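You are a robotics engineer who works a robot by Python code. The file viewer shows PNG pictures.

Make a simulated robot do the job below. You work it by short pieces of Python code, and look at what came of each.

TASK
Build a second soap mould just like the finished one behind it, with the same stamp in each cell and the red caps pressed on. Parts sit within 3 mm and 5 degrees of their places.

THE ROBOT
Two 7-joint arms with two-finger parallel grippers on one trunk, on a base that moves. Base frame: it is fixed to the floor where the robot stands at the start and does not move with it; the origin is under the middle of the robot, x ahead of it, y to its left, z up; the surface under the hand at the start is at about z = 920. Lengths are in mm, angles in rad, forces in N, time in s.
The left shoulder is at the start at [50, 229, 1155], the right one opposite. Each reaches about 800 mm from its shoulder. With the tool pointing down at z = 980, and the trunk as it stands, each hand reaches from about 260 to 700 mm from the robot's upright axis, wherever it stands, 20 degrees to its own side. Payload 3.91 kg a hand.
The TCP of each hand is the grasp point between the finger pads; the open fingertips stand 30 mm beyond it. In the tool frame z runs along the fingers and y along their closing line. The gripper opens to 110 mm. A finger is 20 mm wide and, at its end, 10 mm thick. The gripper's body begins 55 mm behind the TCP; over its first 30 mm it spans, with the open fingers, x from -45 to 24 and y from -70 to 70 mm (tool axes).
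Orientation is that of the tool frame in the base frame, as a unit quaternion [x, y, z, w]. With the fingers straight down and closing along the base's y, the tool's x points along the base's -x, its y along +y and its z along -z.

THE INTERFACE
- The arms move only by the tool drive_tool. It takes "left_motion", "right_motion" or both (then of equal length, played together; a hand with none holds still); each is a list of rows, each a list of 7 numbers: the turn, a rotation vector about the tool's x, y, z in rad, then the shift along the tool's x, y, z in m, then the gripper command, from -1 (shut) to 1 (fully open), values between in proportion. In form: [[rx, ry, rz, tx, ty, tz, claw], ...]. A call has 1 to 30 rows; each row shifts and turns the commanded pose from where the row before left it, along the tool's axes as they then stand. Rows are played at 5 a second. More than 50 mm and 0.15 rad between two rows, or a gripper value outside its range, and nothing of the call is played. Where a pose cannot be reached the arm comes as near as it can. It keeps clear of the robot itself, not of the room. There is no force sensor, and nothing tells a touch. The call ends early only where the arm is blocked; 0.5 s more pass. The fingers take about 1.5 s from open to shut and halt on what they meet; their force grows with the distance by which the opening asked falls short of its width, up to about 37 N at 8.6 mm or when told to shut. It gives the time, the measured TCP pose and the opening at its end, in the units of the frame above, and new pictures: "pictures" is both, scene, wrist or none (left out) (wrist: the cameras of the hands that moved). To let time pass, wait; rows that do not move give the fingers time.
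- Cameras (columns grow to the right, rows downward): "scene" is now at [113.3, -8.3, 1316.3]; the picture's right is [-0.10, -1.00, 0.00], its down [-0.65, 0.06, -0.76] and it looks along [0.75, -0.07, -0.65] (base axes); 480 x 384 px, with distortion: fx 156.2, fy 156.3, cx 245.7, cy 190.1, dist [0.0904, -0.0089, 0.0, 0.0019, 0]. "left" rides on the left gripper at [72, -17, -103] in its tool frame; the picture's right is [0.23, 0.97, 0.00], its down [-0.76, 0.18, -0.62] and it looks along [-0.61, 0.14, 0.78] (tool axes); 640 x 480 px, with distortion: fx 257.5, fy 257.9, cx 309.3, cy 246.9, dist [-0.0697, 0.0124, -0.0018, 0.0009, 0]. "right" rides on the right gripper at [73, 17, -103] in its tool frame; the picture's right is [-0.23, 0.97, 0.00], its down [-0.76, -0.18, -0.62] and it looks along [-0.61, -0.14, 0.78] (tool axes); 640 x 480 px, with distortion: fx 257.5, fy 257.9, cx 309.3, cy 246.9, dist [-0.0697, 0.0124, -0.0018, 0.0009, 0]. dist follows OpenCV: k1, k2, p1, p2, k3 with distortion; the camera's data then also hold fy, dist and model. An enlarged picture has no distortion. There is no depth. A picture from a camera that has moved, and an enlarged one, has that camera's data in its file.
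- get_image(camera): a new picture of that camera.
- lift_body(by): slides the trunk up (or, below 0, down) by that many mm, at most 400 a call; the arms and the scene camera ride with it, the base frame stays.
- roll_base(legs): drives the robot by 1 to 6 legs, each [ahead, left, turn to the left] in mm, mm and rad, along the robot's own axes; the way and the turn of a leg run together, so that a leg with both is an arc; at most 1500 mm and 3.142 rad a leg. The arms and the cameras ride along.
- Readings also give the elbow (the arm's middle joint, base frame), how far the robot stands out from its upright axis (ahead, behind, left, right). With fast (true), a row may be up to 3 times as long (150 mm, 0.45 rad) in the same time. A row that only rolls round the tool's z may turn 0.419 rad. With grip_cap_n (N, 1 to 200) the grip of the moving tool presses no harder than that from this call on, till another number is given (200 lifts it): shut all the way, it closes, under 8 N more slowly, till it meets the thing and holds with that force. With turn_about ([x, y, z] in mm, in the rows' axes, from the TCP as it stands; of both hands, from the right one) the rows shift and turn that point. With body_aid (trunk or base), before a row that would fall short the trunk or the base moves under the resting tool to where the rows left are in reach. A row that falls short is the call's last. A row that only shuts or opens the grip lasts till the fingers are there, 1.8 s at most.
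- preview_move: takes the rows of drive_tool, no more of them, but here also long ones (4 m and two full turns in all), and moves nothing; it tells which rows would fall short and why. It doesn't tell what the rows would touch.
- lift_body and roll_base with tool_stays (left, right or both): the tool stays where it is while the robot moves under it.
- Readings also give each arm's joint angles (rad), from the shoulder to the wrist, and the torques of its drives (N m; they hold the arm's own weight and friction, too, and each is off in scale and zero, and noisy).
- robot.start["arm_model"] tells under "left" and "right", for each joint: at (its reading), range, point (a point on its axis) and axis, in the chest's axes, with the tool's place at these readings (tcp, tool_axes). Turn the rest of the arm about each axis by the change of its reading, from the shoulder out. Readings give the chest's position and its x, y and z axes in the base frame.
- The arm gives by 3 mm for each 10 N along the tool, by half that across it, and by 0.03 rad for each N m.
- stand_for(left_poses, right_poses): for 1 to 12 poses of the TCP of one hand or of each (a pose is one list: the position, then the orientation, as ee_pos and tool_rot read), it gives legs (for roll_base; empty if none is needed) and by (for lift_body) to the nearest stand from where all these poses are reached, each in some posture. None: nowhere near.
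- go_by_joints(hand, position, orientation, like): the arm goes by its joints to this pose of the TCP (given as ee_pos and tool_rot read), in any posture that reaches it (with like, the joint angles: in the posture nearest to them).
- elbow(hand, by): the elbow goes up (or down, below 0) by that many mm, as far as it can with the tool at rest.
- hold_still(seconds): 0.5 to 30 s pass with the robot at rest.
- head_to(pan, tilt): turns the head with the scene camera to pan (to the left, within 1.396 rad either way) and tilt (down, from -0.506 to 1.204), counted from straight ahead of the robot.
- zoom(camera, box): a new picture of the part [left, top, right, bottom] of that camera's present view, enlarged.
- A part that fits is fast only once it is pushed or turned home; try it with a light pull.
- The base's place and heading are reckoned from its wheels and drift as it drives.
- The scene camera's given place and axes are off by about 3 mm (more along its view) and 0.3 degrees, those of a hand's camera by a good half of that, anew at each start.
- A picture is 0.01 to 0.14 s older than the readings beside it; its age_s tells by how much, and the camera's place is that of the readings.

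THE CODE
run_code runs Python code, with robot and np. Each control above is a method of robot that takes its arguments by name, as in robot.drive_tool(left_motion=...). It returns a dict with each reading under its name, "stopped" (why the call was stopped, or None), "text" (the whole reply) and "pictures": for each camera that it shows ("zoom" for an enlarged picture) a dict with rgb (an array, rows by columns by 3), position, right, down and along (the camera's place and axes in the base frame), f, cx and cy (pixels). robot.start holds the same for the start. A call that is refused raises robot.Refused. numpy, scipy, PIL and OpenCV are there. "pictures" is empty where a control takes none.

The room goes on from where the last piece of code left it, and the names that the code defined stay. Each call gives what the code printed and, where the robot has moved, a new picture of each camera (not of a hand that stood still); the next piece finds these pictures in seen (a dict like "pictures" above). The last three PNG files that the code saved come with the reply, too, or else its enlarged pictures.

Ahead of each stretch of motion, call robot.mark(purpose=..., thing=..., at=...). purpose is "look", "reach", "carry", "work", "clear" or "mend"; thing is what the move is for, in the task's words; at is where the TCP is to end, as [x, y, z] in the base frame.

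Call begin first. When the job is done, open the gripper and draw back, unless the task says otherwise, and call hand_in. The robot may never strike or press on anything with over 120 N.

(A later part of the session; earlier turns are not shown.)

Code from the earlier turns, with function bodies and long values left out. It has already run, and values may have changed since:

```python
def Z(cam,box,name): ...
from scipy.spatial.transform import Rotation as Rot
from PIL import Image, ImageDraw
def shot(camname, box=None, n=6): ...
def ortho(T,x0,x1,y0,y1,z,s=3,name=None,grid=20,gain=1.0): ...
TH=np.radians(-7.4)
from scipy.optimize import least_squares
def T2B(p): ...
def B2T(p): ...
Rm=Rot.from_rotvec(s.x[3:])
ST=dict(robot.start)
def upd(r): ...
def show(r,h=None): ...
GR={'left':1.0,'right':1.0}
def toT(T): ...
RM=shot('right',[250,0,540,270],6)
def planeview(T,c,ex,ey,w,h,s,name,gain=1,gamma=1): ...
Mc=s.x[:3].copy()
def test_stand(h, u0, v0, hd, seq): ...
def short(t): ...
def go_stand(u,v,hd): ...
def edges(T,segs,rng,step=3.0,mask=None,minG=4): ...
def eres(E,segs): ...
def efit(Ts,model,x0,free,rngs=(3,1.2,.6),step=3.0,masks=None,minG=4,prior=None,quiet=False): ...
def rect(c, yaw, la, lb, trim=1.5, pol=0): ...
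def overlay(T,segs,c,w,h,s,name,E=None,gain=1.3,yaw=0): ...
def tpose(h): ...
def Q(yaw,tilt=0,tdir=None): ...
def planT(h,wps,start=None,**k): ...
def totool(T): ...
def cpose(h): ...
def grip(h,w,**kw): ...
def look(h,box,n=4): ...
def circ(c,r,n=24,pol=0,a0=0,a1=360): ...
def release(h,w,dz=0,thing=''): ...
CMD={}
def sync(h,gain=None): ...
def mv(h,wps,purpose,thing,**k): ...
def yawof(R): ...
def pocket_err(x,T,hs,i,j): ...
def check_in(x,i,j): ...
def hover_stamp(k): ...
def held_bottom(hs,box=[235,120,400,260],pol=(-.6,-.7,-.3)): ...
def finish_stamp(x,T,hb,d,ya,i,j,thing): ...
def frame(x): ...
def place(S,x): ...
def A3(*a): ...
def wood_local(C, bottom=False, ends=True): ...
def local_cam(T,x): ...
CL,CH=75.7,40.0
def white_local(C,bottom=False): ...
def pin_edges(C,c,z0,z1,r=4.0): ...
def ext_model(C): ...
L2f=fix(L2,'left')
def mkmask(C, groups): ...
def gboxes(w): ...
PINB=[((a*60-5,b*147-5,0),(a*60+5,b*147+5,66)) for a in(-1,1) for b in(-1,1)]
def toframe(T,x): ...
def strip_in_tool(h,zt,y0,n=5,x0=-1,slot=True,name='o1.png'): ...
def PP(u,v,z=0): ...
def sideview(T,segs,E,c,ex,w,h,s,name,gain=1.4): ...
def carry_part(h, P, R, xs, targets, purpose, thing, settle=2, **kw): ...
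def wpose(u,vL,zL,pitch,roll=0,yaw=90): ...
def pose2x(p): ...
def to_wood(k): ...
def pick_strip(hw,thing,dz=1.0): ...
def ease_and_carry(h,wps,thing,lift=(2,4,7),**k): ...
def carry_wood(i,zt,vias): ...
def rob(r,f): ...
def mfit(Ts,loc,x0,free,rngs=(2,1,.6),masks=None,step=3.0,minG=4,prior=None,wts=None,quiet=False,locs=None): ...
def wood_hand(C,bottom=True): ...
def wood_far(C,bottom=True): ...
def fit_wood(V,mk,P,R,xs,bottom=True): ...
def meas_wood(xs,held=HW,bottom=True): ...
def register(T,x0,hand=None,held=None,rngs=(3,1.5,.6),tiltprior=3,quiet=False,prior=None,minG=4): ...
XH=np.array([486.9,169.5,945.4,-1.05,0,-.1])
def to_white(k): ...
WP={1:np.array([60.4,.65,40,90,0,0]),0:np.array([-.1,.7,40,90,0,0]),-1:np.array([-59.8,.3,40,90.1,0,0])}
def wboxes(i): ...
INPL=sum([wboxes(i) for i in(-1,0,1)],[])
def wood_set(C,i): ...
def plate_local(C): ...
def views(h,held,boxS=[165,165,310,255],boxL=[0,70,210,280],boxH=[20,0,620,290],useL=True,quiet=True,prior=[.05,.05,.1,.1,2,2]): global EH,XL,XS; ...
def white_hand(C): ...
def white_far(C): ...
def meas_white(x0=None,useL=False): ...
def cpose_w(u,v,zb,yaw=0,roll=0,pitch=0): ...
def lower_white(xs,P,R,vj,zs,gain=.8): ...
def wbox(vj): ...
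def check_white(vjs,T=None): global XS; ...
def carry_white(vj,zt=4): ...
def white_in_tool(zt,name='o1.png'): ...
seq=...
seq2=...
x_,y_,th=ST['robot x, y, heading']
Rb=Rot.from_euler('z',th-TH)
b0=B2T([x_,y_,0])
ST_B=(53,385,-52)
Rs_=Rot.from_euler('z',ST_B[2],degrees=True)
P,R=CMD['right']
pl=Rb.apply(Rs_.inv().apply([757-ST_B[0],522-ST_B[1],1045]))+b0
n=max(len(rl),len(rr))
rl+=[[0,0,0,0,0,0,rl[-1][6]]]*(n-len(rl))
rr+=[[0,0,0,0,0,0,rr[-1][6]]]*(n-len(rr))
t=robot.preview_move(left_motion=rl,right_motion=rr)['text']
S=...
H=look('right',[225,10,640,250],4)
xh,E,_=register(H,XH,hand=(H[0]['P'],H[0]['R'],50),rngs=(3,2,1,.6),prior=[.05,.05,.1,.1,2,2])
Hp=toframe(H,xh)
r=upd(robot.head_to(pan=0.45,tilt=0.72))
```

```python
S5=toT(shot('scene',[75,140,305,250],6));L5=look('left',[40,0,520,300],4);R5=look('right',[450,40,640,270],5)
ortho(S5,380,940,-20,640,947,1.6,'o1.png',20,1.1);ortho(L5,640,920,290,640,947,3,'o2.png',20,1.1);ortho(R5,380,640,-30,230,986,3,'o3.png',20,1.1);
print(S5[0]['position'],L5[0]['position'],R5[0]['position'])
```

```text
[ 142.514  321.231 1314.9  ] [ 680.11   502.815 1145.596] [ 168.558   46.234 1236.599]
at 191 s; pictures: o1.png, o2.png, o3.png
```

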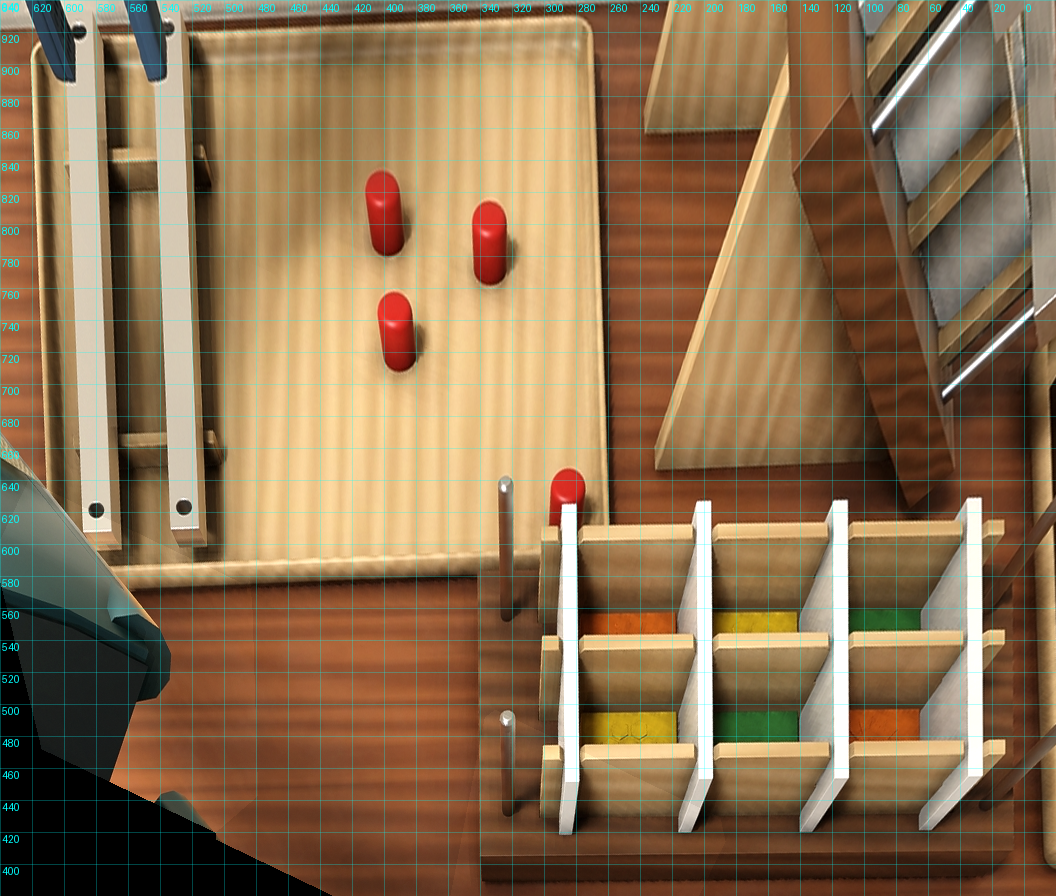

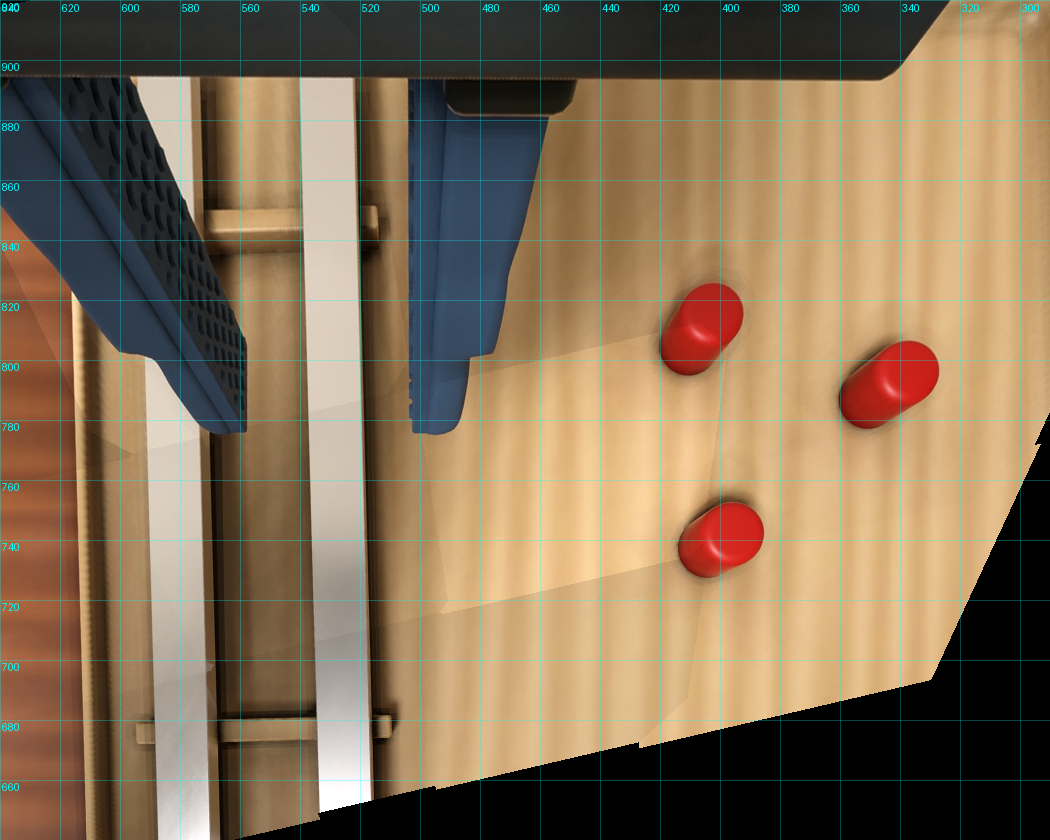

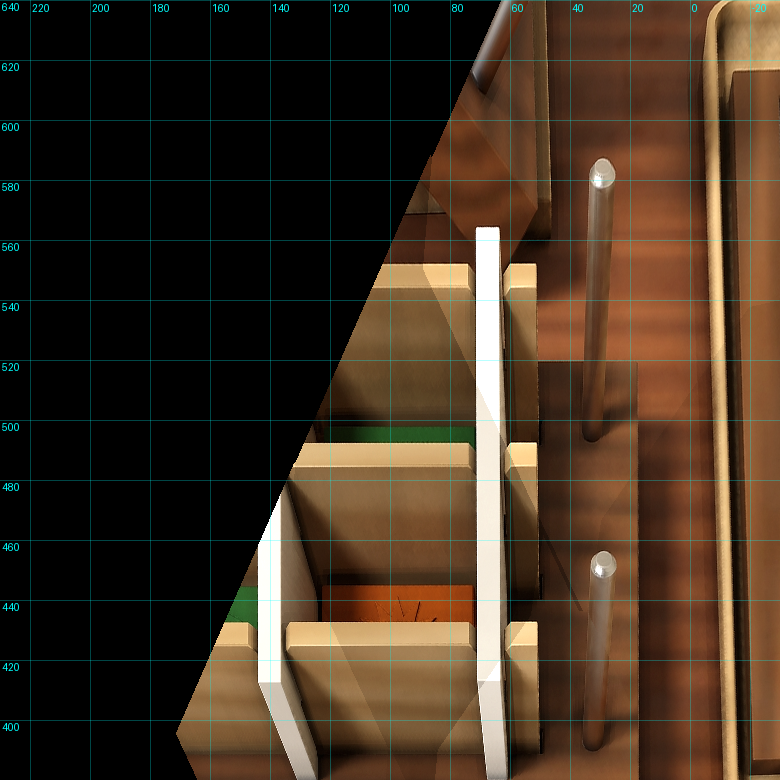

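```python
CP={-111:[.4,-109.8,40,0,0,0],-37:[.4,-36.6,40,0,0,0],37:[.6,38.1,40,0,0,0],111:[.4,112.2,40,.05,0,0]}
def white_set(C,j):
    S=[(A3(a,y,0),A3(b,y,0),A3(0,y,0)) for y in(-4,4) for a,b in((-74,-66),(-53,-7),(7,53),(66,74))]
    S+=[(A3(e*CL,-3,0),A3(e*CL,3,0),A3(e,0,0)) for e in(-1,1)]
    if C[0]<-90: S+=[(A3(-CL,y,-3),A3(-CL,y,-37),A3(0,y,0)) for y in(-4,4)]
    return place(S,CP[j])
def plate_local(C):
    S=[s_[:3] for s_ in rect([0,0,0],0,175.8,330.1,trim=4)]
    for a in(-1,1):
        for b in(-1,1): S+=pin_edges(C,(a*60,b*147),6,36,3.95)
    for i in(-1,0,1): S+=[s_ for s_ in wood_set(C,i) if abs(s_[0][1]-s_[1][1])>20 or abs(s_[0][1])>124]
    for j in CP: S+=white_set(C,j)
    return S
for i,(u,v) in {-1:(-59.8,.6),0:(-.1,.75),1:(60.4,.7)}.items(): WP[i]=np.array([u,v,40,90,0,0.])
XS,E,S_=register(S5,[489,176.5,950.7,.5,-.06,-.3],rngs=(4,3,2,1,.6),tiltprior=1)
overlay(S5,S_,XS[:3]+[0,0,40],380,230,2.6,'o1.png',E,gain=1.)
XR,E,S_=register(R5,[488.5,177.5,945.5,.1,0,0],rngs=(3,2,1,.6),tiltprior=2,hand=(R5[0]['P'],R5[0]['R'],50))
def warp(T,xa,xb):
    # carry a camera from the world in which the plate stands at xa to the one in which it stands at xb
    c,R_=frame(xb);out=[]
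    for p in toframe(T,xa):
        q=dict(p);q['position']=R_.apply(p['position'])+c
        for k in('right','down','along'):q[k]=R_.apply(p[k])
        out.append(q)
    return out
XP=np.r_[XR[:4],0,0];S5w=warp(S5,XS,XP)
def bar_model(x):
    # centre of top, yaw, -, -, half length, half width, hole radius, height
    S=[(A3(-x[6]+4,y,0),A3(x[6]-4,y,0),A3(0,y,0)) for y in(-x[7],x[7])]+[(A3(e*x[6],-7,0),A3(e*x[6],7,0),A3(e,0,0)) for e in(-1,1)]
    for e in(-1,1): S+=[s_[:3]+(1,) for s_ in circ([e*147,0,0],x[8],12)]
    return place(S,x)
BARS=[]
for u,v in((760,528.5),(760,582)):
    y,E=efit([S5w],bar_model,[u+3,v+1,948,1.6,0,0,159,9,5],[0,1,2,3,6,7,8],rngs=(5,3,1.5,.7));BARS.append(y)
overlay(S5w,bar_model(BARS[0])+bar_model(BARS[1]),[760,555,948],350,110,3.5,'o2.png',E,gain=1.,yaw=90)
def bar_top(x): return place([(A3(-100,y,0),A3(100,y,0),A3(0,y,0),-1) for y in(-x[7],x[7])],x)
for y in BARS: efit(L5,bar_top,y,[1,3,7],rngs=(3,1.5,.7),masks=[mkmask(L5[0]['position'],[(L5[0]['P'],L5[0]['R'],gboxes(35))])])
```

```text
fit [492.096 176.059 951.403   0.434  -0.282  -0.189] [(955, 0.081)]
fit [488.746 177.577 945.739   0.195   0.238   0.097] [(441, 0.095)]
fit [762.886 528.526 946.663   1.739   0.      0.    160.381   8.876   4.73 ] n 218 med|r| 0.023 inl 0.99
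fit [761.492 582.823 946.747   1.746   0.      0.    160.259   8.878   4.715] n 224 med|r| 0.019 inl 1.00
fit [762.886 528.04  946.663   1.506   0.      0.    160.381   8.85    4.73 ] n 117 med|r| 0.027 inl 0.94
fit [761.492 582.119 946.747   1.502   0.      0.    160.259   8.755   4.715] n 76 med|r| 0.038 inl 1.00
at 191 s; pictures: o1.png, o2.png
```

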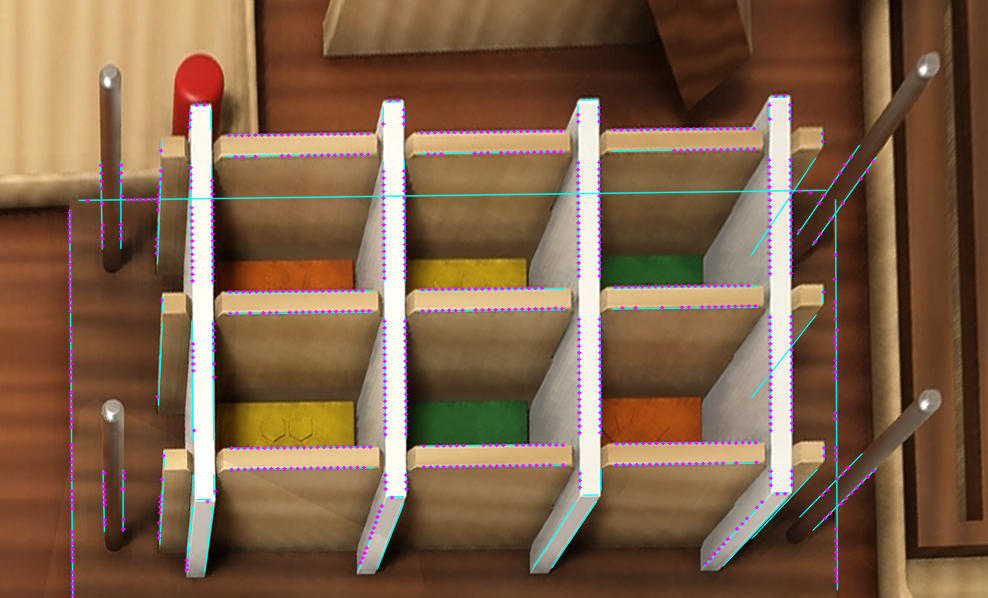

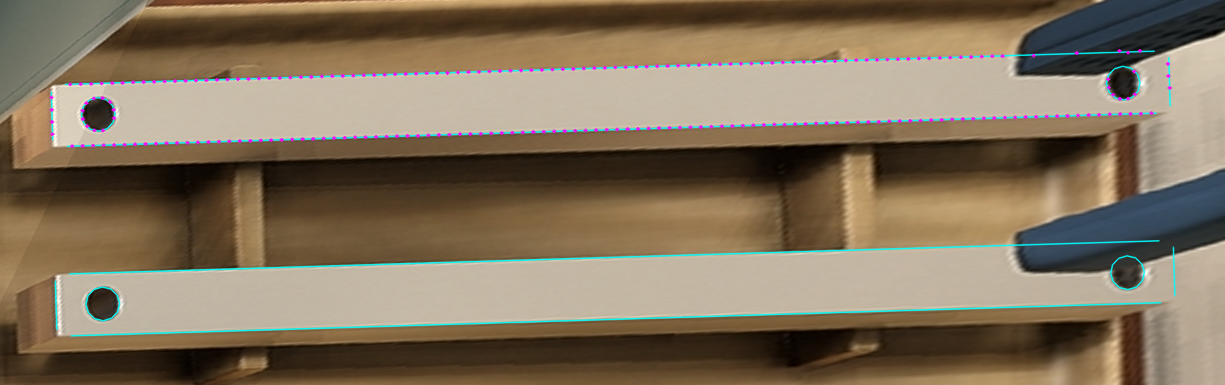

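```python
def bar_in_tool(zt,name='o1.png'):
    T=totool(look('left',[270,0,400,285],5));C=T[0]['position']
    m=lambda x:place([(A3(-25,8.9,0),A3(80,8.9,0),A3(0,1,0),-1)],x)
    x,E=efit(T,m,[0,0,zt,0,0,0],[1,3],rngs=(3.5,1,.5),masks=[mkmask(C,[(np.zeros(3),Rot.identity(),gboxes(ST['left_width']))])])
    overlay(T,m(x),[25,0,zt],140,60,6,name,E,gain=1.0,yaw=90);return x
sync('left',1)
mv('left',[([761.5,528.3,1000],Q(1.5),32),([762.7,528.3,961.5],Q(1.5),32)],'reach','clamp bar',v=30)
hb_=bar_in_tool(cpose('left')[0][2]-946.7)
```

```text
t 192.4 rows 7 err [0.812 0.037 1.1  ] w 31.7 elbow [ 503.  675. 1158.] q [ 1.33  1.63 -1.36  1.32  1.6  -1.55  0.61] chest z 1153.5
   sync diff [0.817 0.835 0.425] [-0.202  0.047 -0.149]
fit [ 0.    -0.185 14.549 -0.203  0.     0.   ] n 33 med|r| 0.041 inl 1.00
at 192 s; pictures: scene, left, o1.png
```

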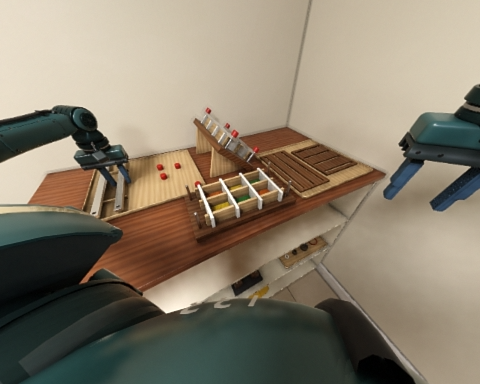

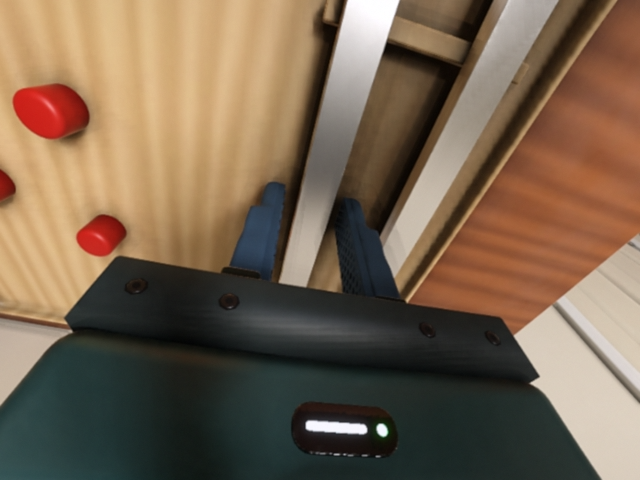

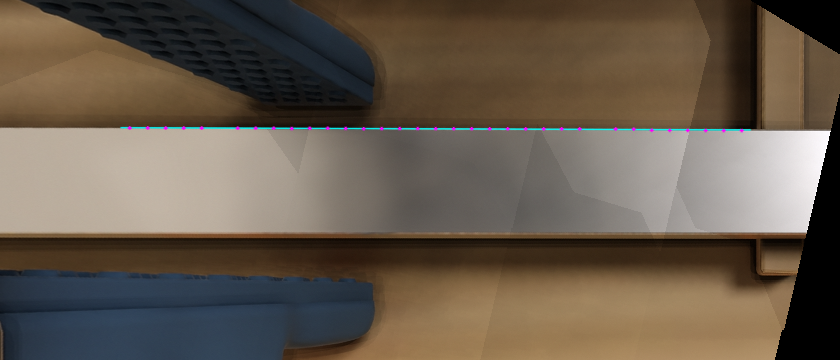

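```python
robot.mark(purpose='reach',thing='clamp bar',at=T2B(CMD['left'][0]).tolist())
grip('left',5)
def carry_bar(i,zt=14.6):
    P,R=CMD['left'];y1=XP[3]-90;tg=PP(60*i,0,62+5+10+zt);um=min(tg[0],540)
    ease_and_carry('left',[(P+[0,0,45],R,None),([P[0]-55,P[1]-12,1046],Q(-18),None),([610,470,1054],Q(-66),None),([um+8,385,1056],Q(y1),None),([um,250,1056],Q(y1),None),([tg[0],tg[1]+8,1054],Q(y1),None),(tg,Q(y1),None)],'clamp bar',lift=(3,6),v=36,w=.11)
if 15<ST['left_width']<19.5: carry_bar(1)
```

```text
grip 17.3 None t 193.2
t 198.9 rows 26 w 17.3 elbow [ 570.  465. 1152.] q [ 1.5   0.9  -1.26  1.72  1.56 -1.83  0.14]
   sync diff [ 0.015 -2.296 -1.488] [-0.049 -0.226  0.185]
at 199 s; pictures: scene, left
```

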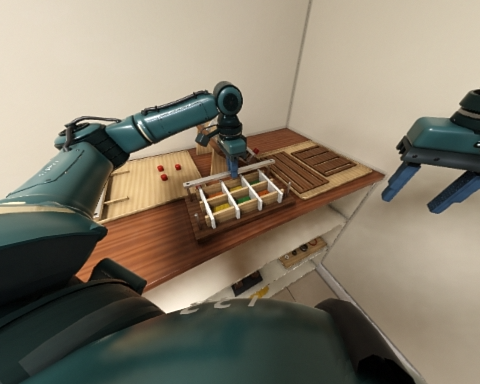

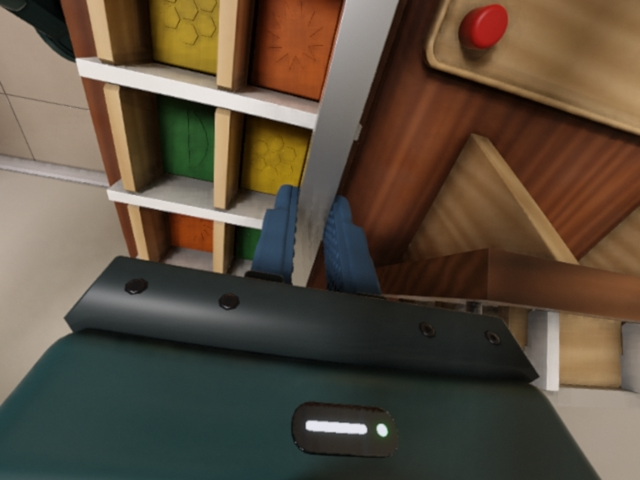

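```python
XH=np.r_[XP[:4],0,0];BH=10.0
def views2(held,boxS=[175,135,305,245],boxR=[450,40,640,270],boxH=[40,0,480,290],useR=True,extra=[]):
    global XS,XR,EH
    H=look('left',boxH,4);w=ST['left_width'];hand=(H[0]['P'],H[0]['R'],w)
    xh,EH,_=register(H,XH,hand=hand,held=held,rngs=(3.5,2,1.2,.6),quiet=True,prior=[.05,.05,.1,.1,2,2],minG=3);nh=len(EH)
    Hp=toframe(H,xh);P,R=Hp[0]['P'],Hp[0]['R'];out=[Hp]
    def hand_in(X):
        c,Rx=frame(X);return (Rx.apply(P)+c,Rx*R,w)
    S=toT(shot('scene',boxS,6));XS,E,_=register(S,XS,hand=hand_in(XS),held=held,rngs=(2,1.2,.6),tiltprior=10,quiet=True);out.append(toframe(S,XS));ns=len(E);nl=0
    if useR:
        L=look('right',boxR,5);XR,E,_=register(L,XR,hand=hand_in(XR),held=held,rngs=(2,1.2,.6),tiltprior=10,quiet=True);out.append(toframe(L,XR));nl=len(E)
    print('reg hand',xh,nh,'head',XS[:4],ns,'right',XR[:4],nl)
    mk=[mkmask(T[0]['position'],[(np.zeros(3),Rot.identity(),INPL+extra),(P,R,gboxes(w))]) for T in out]
    return out,mk,P,R
def bar_hand(C):
    sd=1 if C[1]>0 else -1
    return [(A3(-20,-8.9*sd,0),A3(85,-8.9*sd,0),A3(0,-sd,0)),(A3(10,8.9*sd,-BH),A3(85,8.9*sd,-BH),A3(0,sd,0))]
def bar_far(C):
    sd=1 if C[1]>0 else -1
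    S=[(A3(-156,y,0),A3(156,y,0),A3(0,y,0)) for y in(-8.9,8.9)]+[(A3(-156,8.9*sd,-BH),A3(156,8.9*sd,-BH),A3(0,0,-1))]
    for e in(-1,1):
        S+=[(A3(e*160.2,-7,0),A3(e*160.2,7,0),A3(e,0,0)),(A3(e*160.2,8.9*sd,-1.5),A3(e*160.2,8.9*sd,-BH+1.5),A3(e,0,0))]+[s_[:3] for s_ in circ([e*147,0,0],4.75,10)]
    return S
HB=[((-162,-9.3,14),(162,9.3,25.5))]
def meas_bar(i,xin=0,zt=14.6):
    V,mk,P,R=views2(HB)
    c0=P+R.apply([xin,-.3,zt]);a=R.apply([1,0,0]);n=R.apply([0,-1,0])
    x1=np.r_[c0,yawof(R)+180,np.degrees(np.arcsin(n[2])),-np.degrees(np.arcsin(a[2]))]
    xs,Es,Ss=mfit(V,None,x1,range(6),rngs=(3,2,1.2,.6),masks=mk,prior=[.05,.02,.05,.3,2,.1],locs=[bar_hand]+[bar_far]*2,wts=[2,.8,1],step=2.5)
    c,Rs=frame(xs);it=R.inv().apply(c-P);print('in tool',it,np.degrees((R.inv()*Rs*Rot.from_euler('x',np.pi)).as_rotvec()))
    print('holes (bottom) minus pins',[(c+Rs.apply([e*147,0,-BH])-[60*i,147*e,0]).round(2) for e in(1,-1)])
    sideview(V[1],Ss[1],Es[1],[xs[0]-9,0,xs[2]-8],[0,-1,0],350,70,3.6,'o1.png',1.)
    sideview(V[2],Ss[2],Es[2],[xs[0]-9,-125,xs[2]-8],[0,-1,0],100,60,7,'o2.png',1.);return xs,P,R,V,it
xs,P,R,V,it=meas_bar(1)
```

```text
reg hand [490.653 177.607 944.955   0.073  -0.046   0.212] 256 head [492.118 175.949 951.136   0.426] 1009 right [488.959 177.435 945.291   0.156] 467
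fit [57.667 -4.649 74.779 90.328 -0.35   0.051] [(59, 0.066), (280, 0.088), (86, 0.185)]
in tool [-2.529 -0.204 16.38 ] [ 0.066 -0.062 -0.071]
holes (bottom) minus pins [array([-3.11, -4.66, 64.65]), array([-1.43, -4.66, 64.91])]
at 199 s; pictures: o1.png, o2.png
```

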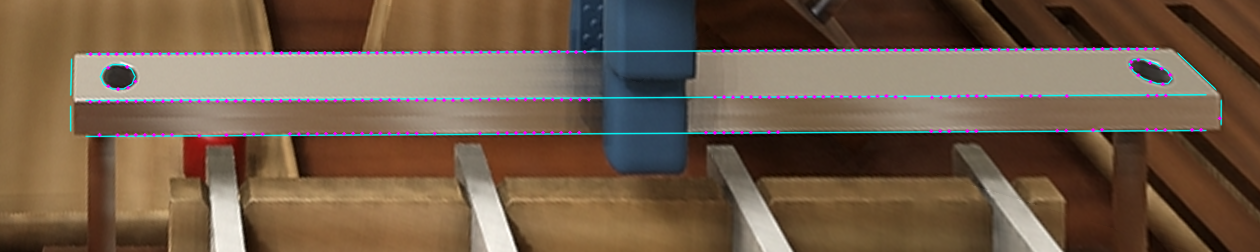

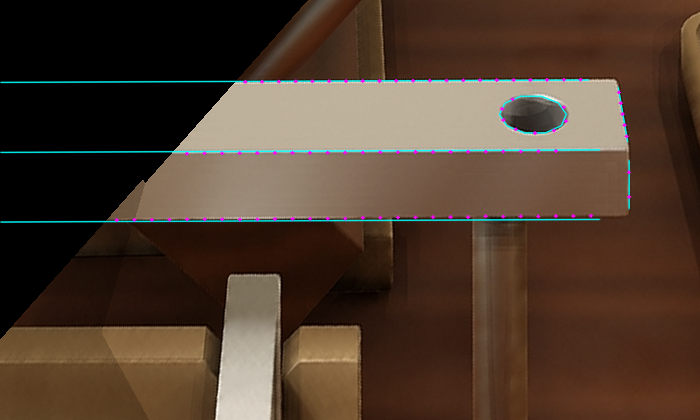

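```python
BH=9.8
def bpose(u,v,zb,yaw=90,roll=0,pitch=0):
    Rs=frame([0,0,0,yaw,roll,pitch])[1];return (A3(u,v,zb)+Rs.apply([0,0,BH]),Rs)
def move_bar(xs,P,R,i,zs,gain,gy):
    c,Rs=frame(xs);b=c+Rs.apply([0,0,-BH]);u=b[0]+(60*i-b[0])*gain;v=b[1]*(1-gain)
    tg=[bpose(u,v,z,90+(xs[3]-90)*(1-gy),xs[4],xs[5]*(1 if abs(xs[5])<.3 else .3)) for z in zs]
    carry_part('left',P,R,xs,tg,'carry','clamp bar')
move_bar(xs,P,R,1,[65,64.8],.85,.6)
xs,P,R,V,it=meas_bar(1,it[0],it[2])
```

```text
reg hand [489.635 178.479 945.097   0.025  -0.042   0.275] 241 head [492.016 176.164 951.437   0.453] 1000 right [488.87  177.728 945.683   0.175] 465
fit [60.085 -0.952 74.736 90.459 -0.392  0.015] [(54, 0.068), (315, 0.047), (80, 0.089)]
in tool [-2.642 -0.158 16.513] [ 0.025  0.034 -0.112]
holes (bottom) minus pins [array([-1.03, -0.96, 64.9 ]), array([ 1.33, -0.95, 64.97])]
at 200 s; pictures: scene, left, o1.png, o2.png
```

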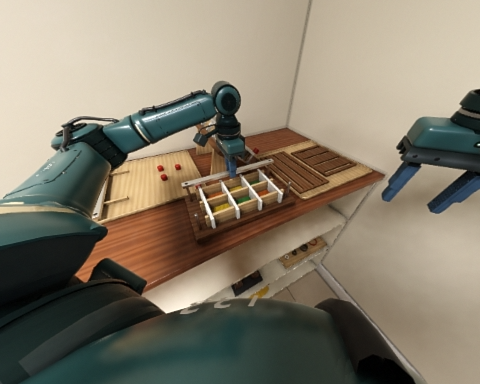

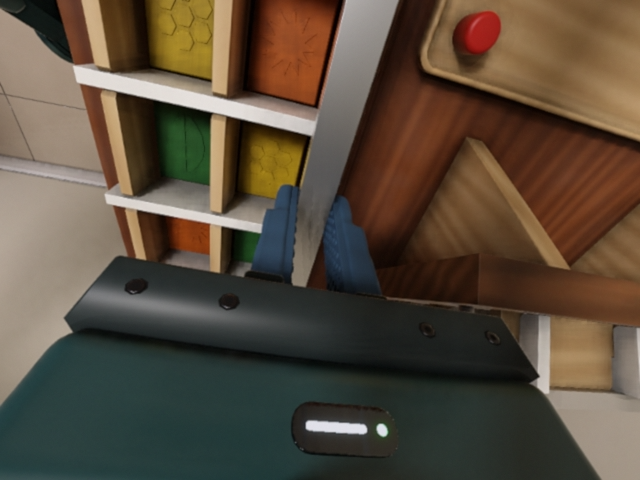

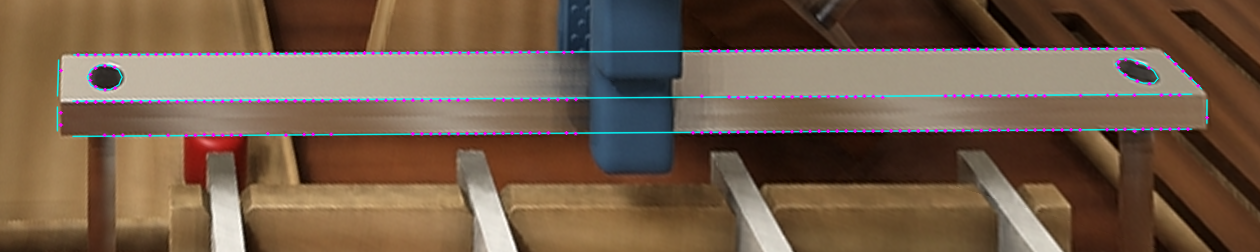

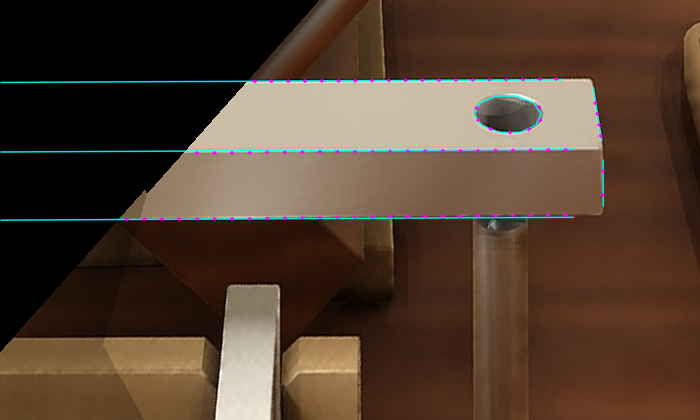

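```python
move_bar(xs,P,R,1,[64,63],.9,.75)
xs,P,R,V,it=meas_bar(1,it[0],it[2])
```

```text
reg hand [489.79  178.591 945.351  -0.061  -0.052   0.289] 323 head [492.019 176.102 951.409   0.442] 989 right [488.845 177.622 945.696   0.18 ] 468
fit [59.755  0.475 73.689 89.906 -0.39   0.033] [(52, 0.065), (309, 0.055), (78, 0.051)]
in tool [-2.508 -0.191 16.349] [ 0.033 -0.049 -0.108]
holes (bottom) minus pins [array([ 0.06,  0.47, 63.8 ]), array([-0.42,  0.47, 63.97])]
at 201 s; pictures: scene, o1.png, o2.png
```

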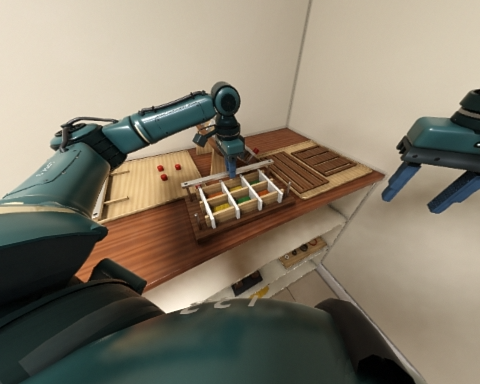

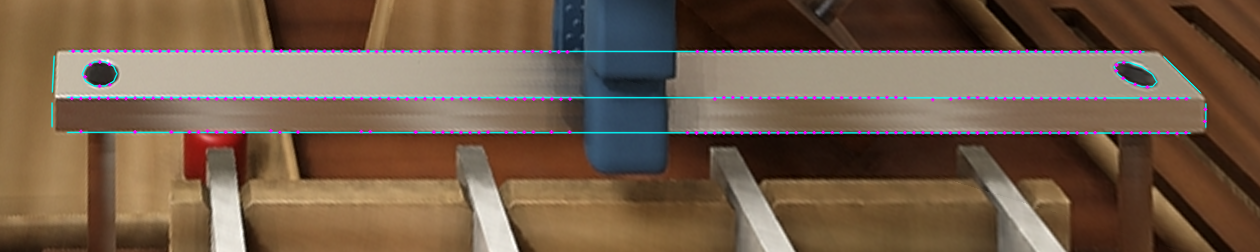

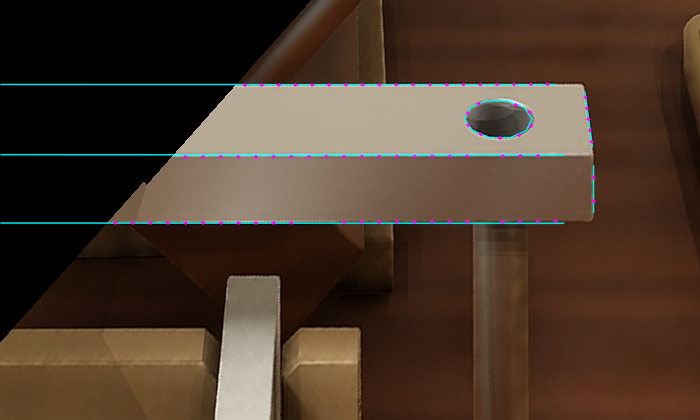

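```python
def seat_bar(xs,P,R,it,i):
    move_bar(xs,P,R,i,[62,59.5,56],.3,0)
    xs,P,R,V,it2=meas_bar(i,it[0],it[2])
    c,Rs=frame(xs);zz=[(c+Rs.apply([e*147,0,-BH]))[2] for e in(1,-1)]
    if max(zz)<59:
        move_bar(xs,P,R,i,[52,46,41.5,39.2],.3,0)
        xs,P,R,V,it2=meas_bar(i,it[0],it[2])
    return xs,P,R,V,it2
xs,P,R,V,it=seat_bar(xs,P,R,it,1)
```

```text
reg hand [489.308 178.798 945.026  -0.086  -0.038   0.269] 241 head [492.04  176.031 951.451   0.452] 926 right [488.859 177.579 945.701   0.164] 466
fit [59.304  0.642 65.007 89.912 -0.337  0.05 ] [(55, 0.073), (308, 0.054), (83, 0.081)]
in tool [-2.635 -0.194 16.446] [ 0.051 -0.039 -0.087]
holes (bottom) minus pins [array([-0.41,  0.63, 55.08]), array([-0.86,  0.63, 55.34])]
reg hand [491.877 177.467 944.814   0.109  -0.107   0.298] 182 head [492.023 176.036 951.429   0.467] 846 right [488.826 177.599 945.659   0.219] 445
fit [59.612 -0.17  50.229 89.927 -0.399 -0.04 ] [(55, 0.072), (280, 0.066), (98, 0.1)]
in tool [-2.747 -0.179 16.504] [ 0.064 -0.    -0.09 ]
holes (bottom) minus pins [array([-0.13, -0.16, 40.53]), array([-0.51, -0.16, 40.33])]
at 203 s; pictures: scene, left, o1.png, o2.png
```

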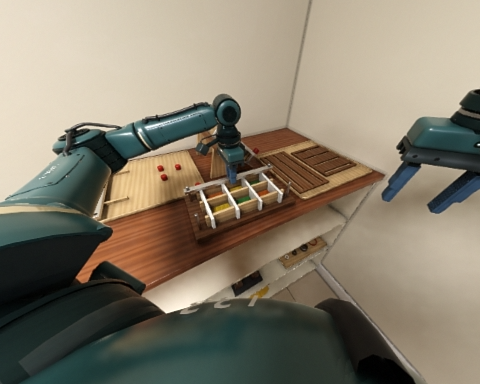

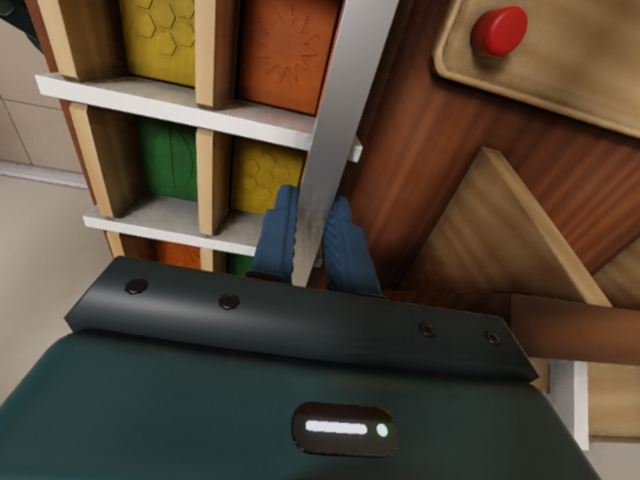

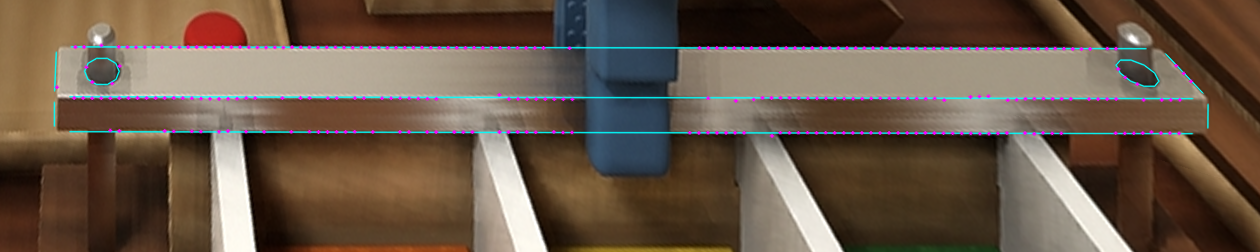

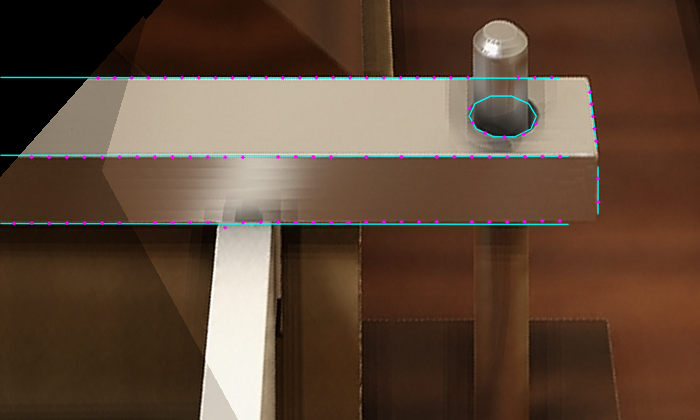

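```python
release('left',32,.3,'clamp bar');INPL.append(((51,-160,40),(69,160,49.8)))
P,R=CMD['left']
mv('left',[(P+[0,0,32],R,None),([548,215,1056],Q(-85),32),([565,370,1056],Q(-55),32),([745,565,1015],Q(-2),32),([763.5,582.4,992],Q(1.5),32),([763.5,582.4,961],Q(1.5),32)],'reach','clamp bar',w=.135)
hb_=bar_in_tool(cpose('left')[0][2]-946)
```

```text
released 32.2
t 207.7 rows 19 err [-1.537 -0.214 -0.2  ] w 32.2 elbow [ 485.  694. 1171.] q [ 1.21  1.72 -1.3   1.27  1.65 -1.5   0.48] chest z 1156.3
   sync diff [-0.944  0.073 -0.872] [ 0.367  0.129 -0.226]
fit [ 0.    -0.047 13.456 -0.329  0.     0.   ] n 35 med|r| 0.008 inl 1.00
at 208 s; pictures: scene, left, o1.png
```

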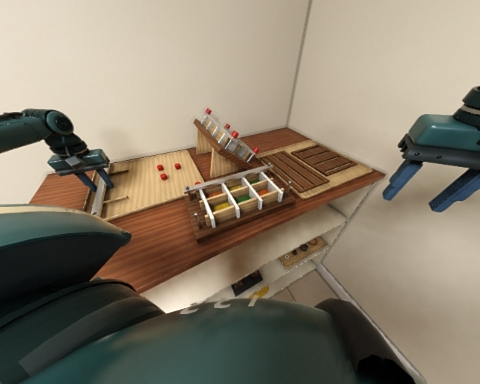

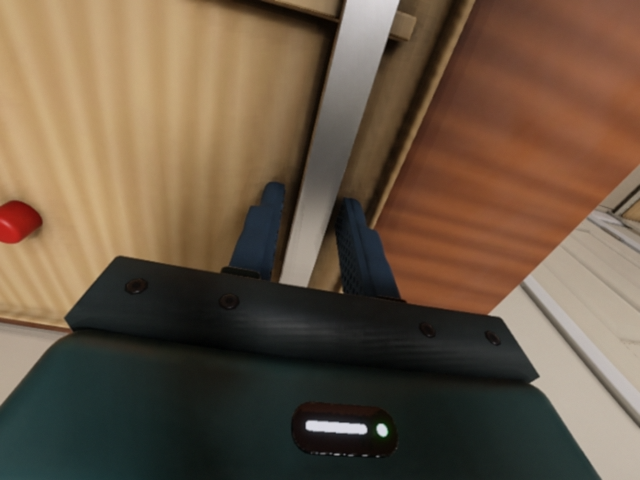

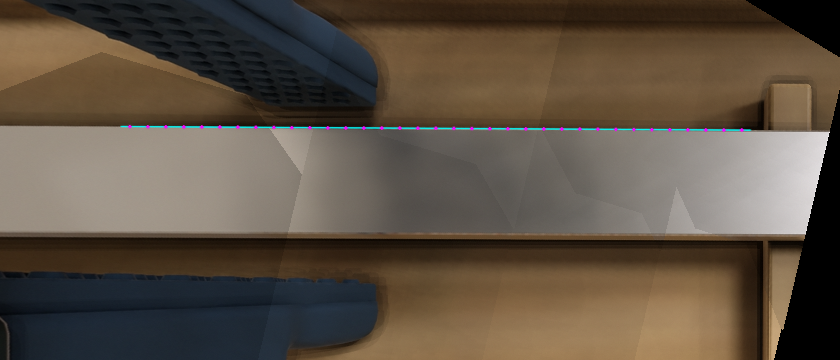

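```python
robot.mark(purpose='reach',thing='clamp bar',at=T2B(CMD['left'][0]).tolist())
grip('left',5)
if 15<ST['left_width']<19.5:
    P,R=CMD['left'];y1=XP[3]-90-.2;tg=PP(-60,0,62+4+10+15)+[1.0,3.2,0]
    ease_and_carry('left',[(P+[0,0,45],R,None),([P[0]-55,P[1]-25,1046],Q(-16),None),([590,470,1054],Q(-64),None),([505,340,1056],Q(y1),None),([440,215,1056],Q(y1),None),([tg[0],tg[1]+3,1052],Q(y1),None),(tg,Q(y1),None)],'clamp bar',lift=(3,6),v=36,w=.11)
    xs,P,R,V,it=meas_bar(-1,-2,15)
```

```text
grip 17.3 None t 208.5
t 214.0 rows 25 w 17.3 elbow [ 566.  442. 1163.] q [ 1.58  0.82 -1.35  2.02  1.68 -1.77  0.55]
   sync diff [ 1.418 -2.126 -0.219] [-0.287 -0.066  0.189]
reg hand [490.343 178.424 944.95    0.053   0.026   0.034] 112 head [491.9   176.039 951.456   0.437] 569 right [488.936 177.471 945.395   0.183] 364
fit [-59.57   -1.413  76.106  90.04   -0.038   0.357] [(55, 0.067), (210, 0.076), (137, 0.083)]
in tool [-1.66  -0.286 14.959] [0.032 0.005 0.006]
holes (bottom) minus pins [array([ 0.33, -1.48, 65.39]), array([ 0.54, -1.47, 67.22])]
at 214 s; pictures: scene, left, o1.png, o2.png
```

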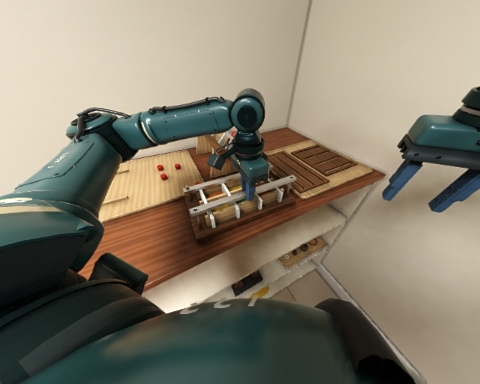

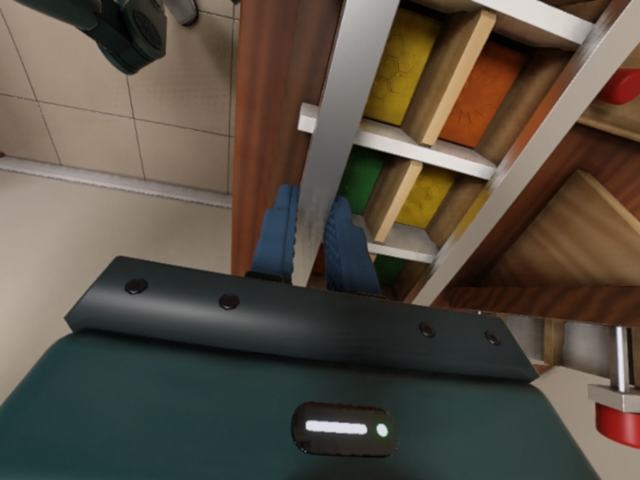

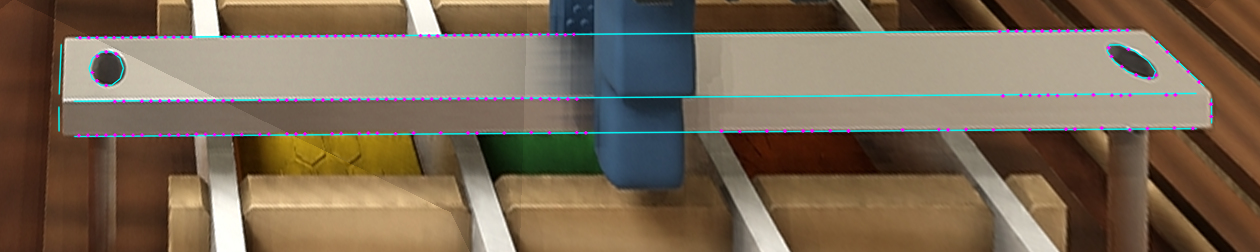

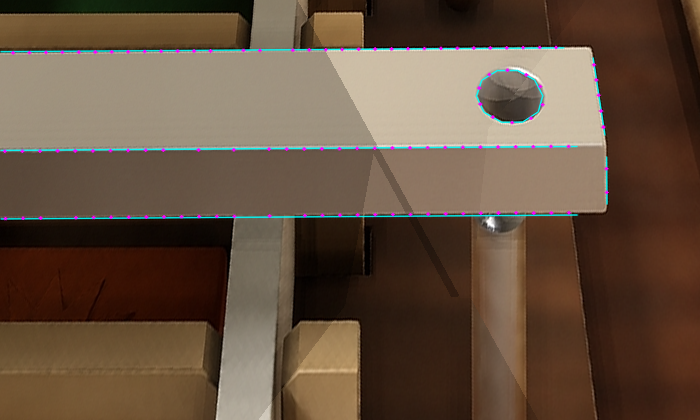

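```python
move_bar(xs,P,R,-1,[65,63.5],.75,0)
xs,P,R,V,it=meas_bar(-1,it[0],it[2])
c,Rs=frame(xs);err=max(np.linalg.norm((c+Rs.apply([e*147,0,-BH])-[-60,147*e,0])[:2]) for e in(1,-1));print('err',err)
if err<1.0: xs,P,R,V,it=seat_bar(xs,P,R,it,-1)
```

```text
reg hand [491.08  178.352 945.292  -0.004  -0.008   0.063] 157 head [491.936 176.128 951.372   0.468] 529 right [488.73  177.525 945.908   0.204] 357
fit [-60.208   0.681  73.505  89.936   0.043  -0.055] [(61, 0.02), (237, 0.071), (135, 0.095)]
in tool [-1.544 -0.33  14.805] [-0.02  -0.028  0.06 ]
holes (bottom) minus pins [array([-0.05,  0.69, 63.85]), array([-0.38,  0.69, 63.56])]
err 0.7880569305576286
reg hand [489.311 177.77  945.724   0.056  -0.001   0.096] 213 head [491.955 176.151 951.312   0.485] 489 right [488.297 177.505 946.131   0.262] 365
fit [-61.05    1.267  66.268  89.977  -0.04   -0.131] [(57, 0.013), (249, 0.092), (149, 0.11)]
in tool [-1.393 -0.364 14.615] [-0.019  0.     0.056]
holes (bottom) minus pins [array([-0.98,  1.29, 56.8 ]), array([-1.1 ,  1.29, 56.13])]
reg hand [490.228 177.951 945.575   0.021   0.035   0.058] 200 head [491.973 176.203 951.291   0.497] 505 right [488.591 177.675 945.903   0.243] 348
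fit [-59.713   0.797  50.6    90.035  -0.145  -0.08 ] [(56, 0.013), (221, 0.113), (157, 0.116)]
in tool [-1.596 -0.371 14.531] [-0.036  0.     0.049]
holes (bottom) minus pins [array([ 0.22,  0.81, 41.  ]), array([ 0.4 ,  0.81, 40.6 ])]
at 217 s; pictures: scene, left, o1.png, o2.png
```

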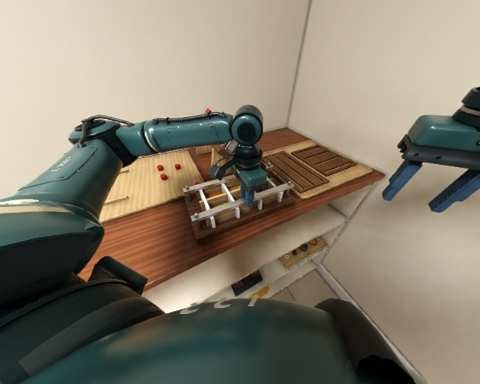

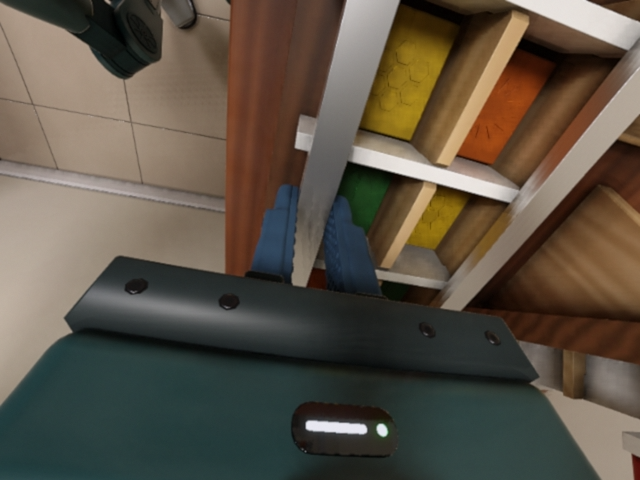

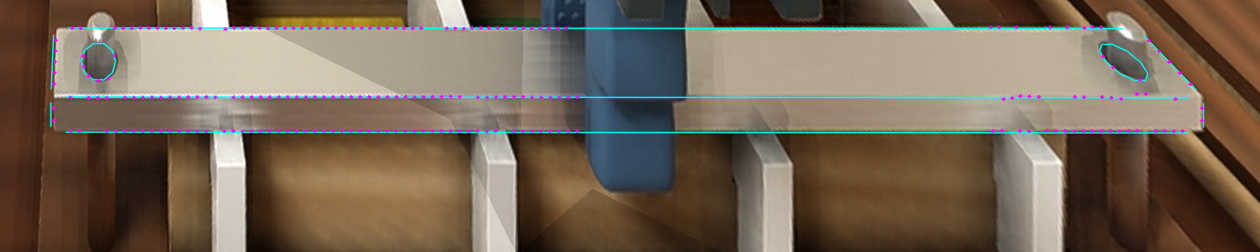

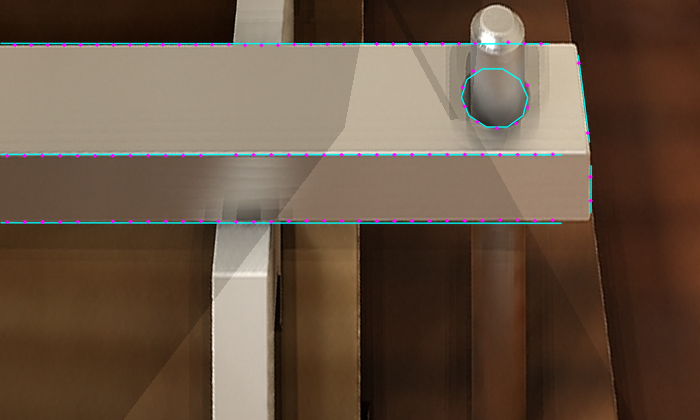

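```python
def cap_sil(C,x,r,h,rho,n=40):
    # x: centre of the bottom face (+ tilts); silhouette seen from C
    Rc=Rot.from_rotvec(np.radians([x[3],x[4],0]));c=np.array(x[:3])+Rc.apply([0,0,h/2]);Cl=Rc.inv().apply(C-c)
    d=-Cl/np.linalg.norm(Cl);e1=np.cross(d,[0,0,1]);e1/=np.linalg.norm(e1);e2=np.cross(e1,d);pts=[];ns=[]
    def sup(nv,sz):
        k=np.hypot(nv[0],nv[1]);return np.r_[nv[:2]/k*(r-rho),sz*(h/2-rho)]+rho*nv
    def tang(a,sz):
        n0=np.cos(a)*e1+np.sin(a)*e2;nv=n0
        for _ in range(3):
            p=sup(nv,sz);w=p-Cl;w/=np.linalg.norm(w);nv=n0-(n0@w)*w;nv/=np.linalg.norm(nv)
        return sup(nv,sz),nv
    S=[];M=Rc.as_matrix();pol=[-.5,.8,.3]
    for sz,a0 in((1,0),(-1,np.pi)):
        A=[tang(a,sz) for a in a0+np.linspace(0.12,np.pi-.12,n//2)]
        S+=[(M@A[i][0]+c,M@A[i+1][0]+c,M@A[i][1],pol) for i in range(len(A)-1)]
    for s_ in pin_edges(Cl,(0,0),-h/2+rho,h/2-rho,r): S.append((M@s_[0]+c,M@s_[1]+c,M@s_[2],pol))
    return S
def capfit(Ts,x0,free,rngs=(3,1.5,.6),masks=None,prior=None,wts=None,quiet=False):
    x=np.array(x0,float);free=list(free);mod=lambda T,z:cap_sil(T[0]['position'],z,z[5],z[6],z[7])
    for rng in rngs:
        Es=[edges(T,mod(T,x),rng,1.6,masks[k] if masks else None,4) for k,T in enumerate(Ts)];fs=max(rng/5,.12)
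        def f(y):
            z=x.copy();z[free]=y
            return np.concatenate([rob(eres(E,mod(T,z)),fs)*(wts[k] if wts else 1) for k,(E,T) in enumerate(zip(Es,Ts)) if E]+[(y-np.array(x0,float)[free])*(.02 if prior is None else np.array(prior))])
        x[free]=least_squares(f,x[free]).x
    if not quiet: print('cap',x,[(len(E),round(float(np.median(abs(eres(E,mod(T,x))))),3)) for E,T in zip(Es,Ts) if E])
    return x,Es,[mod(T,x) for T in Ts]
CAPS=[]
for u,v in((742.5,398),(816,403),(796,338)):
    y,Es,Ss=capfit([L5],[u,v,925.5,0,0,10,20,2],[0,1,5,6,7],rngs=(4,2,1,.6));CAPS.append(y)
    capfit([L5,S5w],y,[0,1,2,5,6,7],rngs=(2,1,.6))
overlay(L5,Ss[0],[796,338,936],60,60,10,'o1.png',Es[0],gain=1.)
for u,v in((741,391),(815,398),(792,334),(622,283)): capfit([L2f],[u,v,925.5,0,0,10,20,2],[0,1,6],rngs=(4,2,1,.6))
Sm2=toT(shot('scene',[195,100,265,160],6))
z=Z('scene',[195,100,262,160],'o2.png')
planeview(RM,Mc+Rm.apply([147,-60,-8]),Rm.apply([0,1,0]),Rm.apply([0,0,1]),70,70,8,'o3.png',1.2);
```

```text
cap [742.829 394.817 925.5     0.      0.     10.612  21.167   2.505] [(55, 0.03)]
cap [743.131 394.293 921.386   0.      0.     10.683  26.42    5.404] [(50, 0.03), (28, 0.081)]
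cap [817.011 401.499 925.5     0.      0.     10.655  20.559   2.278] [(51, 0.031)]
cap [817.025 401.509 929.186   0.      0.     10.652  12.771  -2.863] [(47, 0.041), (31, 0.05)]
cap [797.626 335.492 925.5     0.      0.     10.633  20.17    1.865] [(52, 0.034)]
cap [798.145 334.776 923.17    0.      0.     10.696  21.917   2.369] [(47, 0.036), (29, 0.07)]
cap [737.229 388.724 925.5     0.      0.     10.     21.265   2.   ] [(34, 0.148)]
cap [811.752 395.609 925.5     0.      0.     10.     20.96    2.   ] [(32, 0.097)]
cap [791.981 329.446 925.5     0.      0.     10.     21.172   2.   ] [(27, 0.084)]
cap [626.766 282.963 925.5     0.      0.     10.     21.692   2.   ] [(21, 0.082)]
at 217 s; pictures: o1.png, o2.png, o3.png
```

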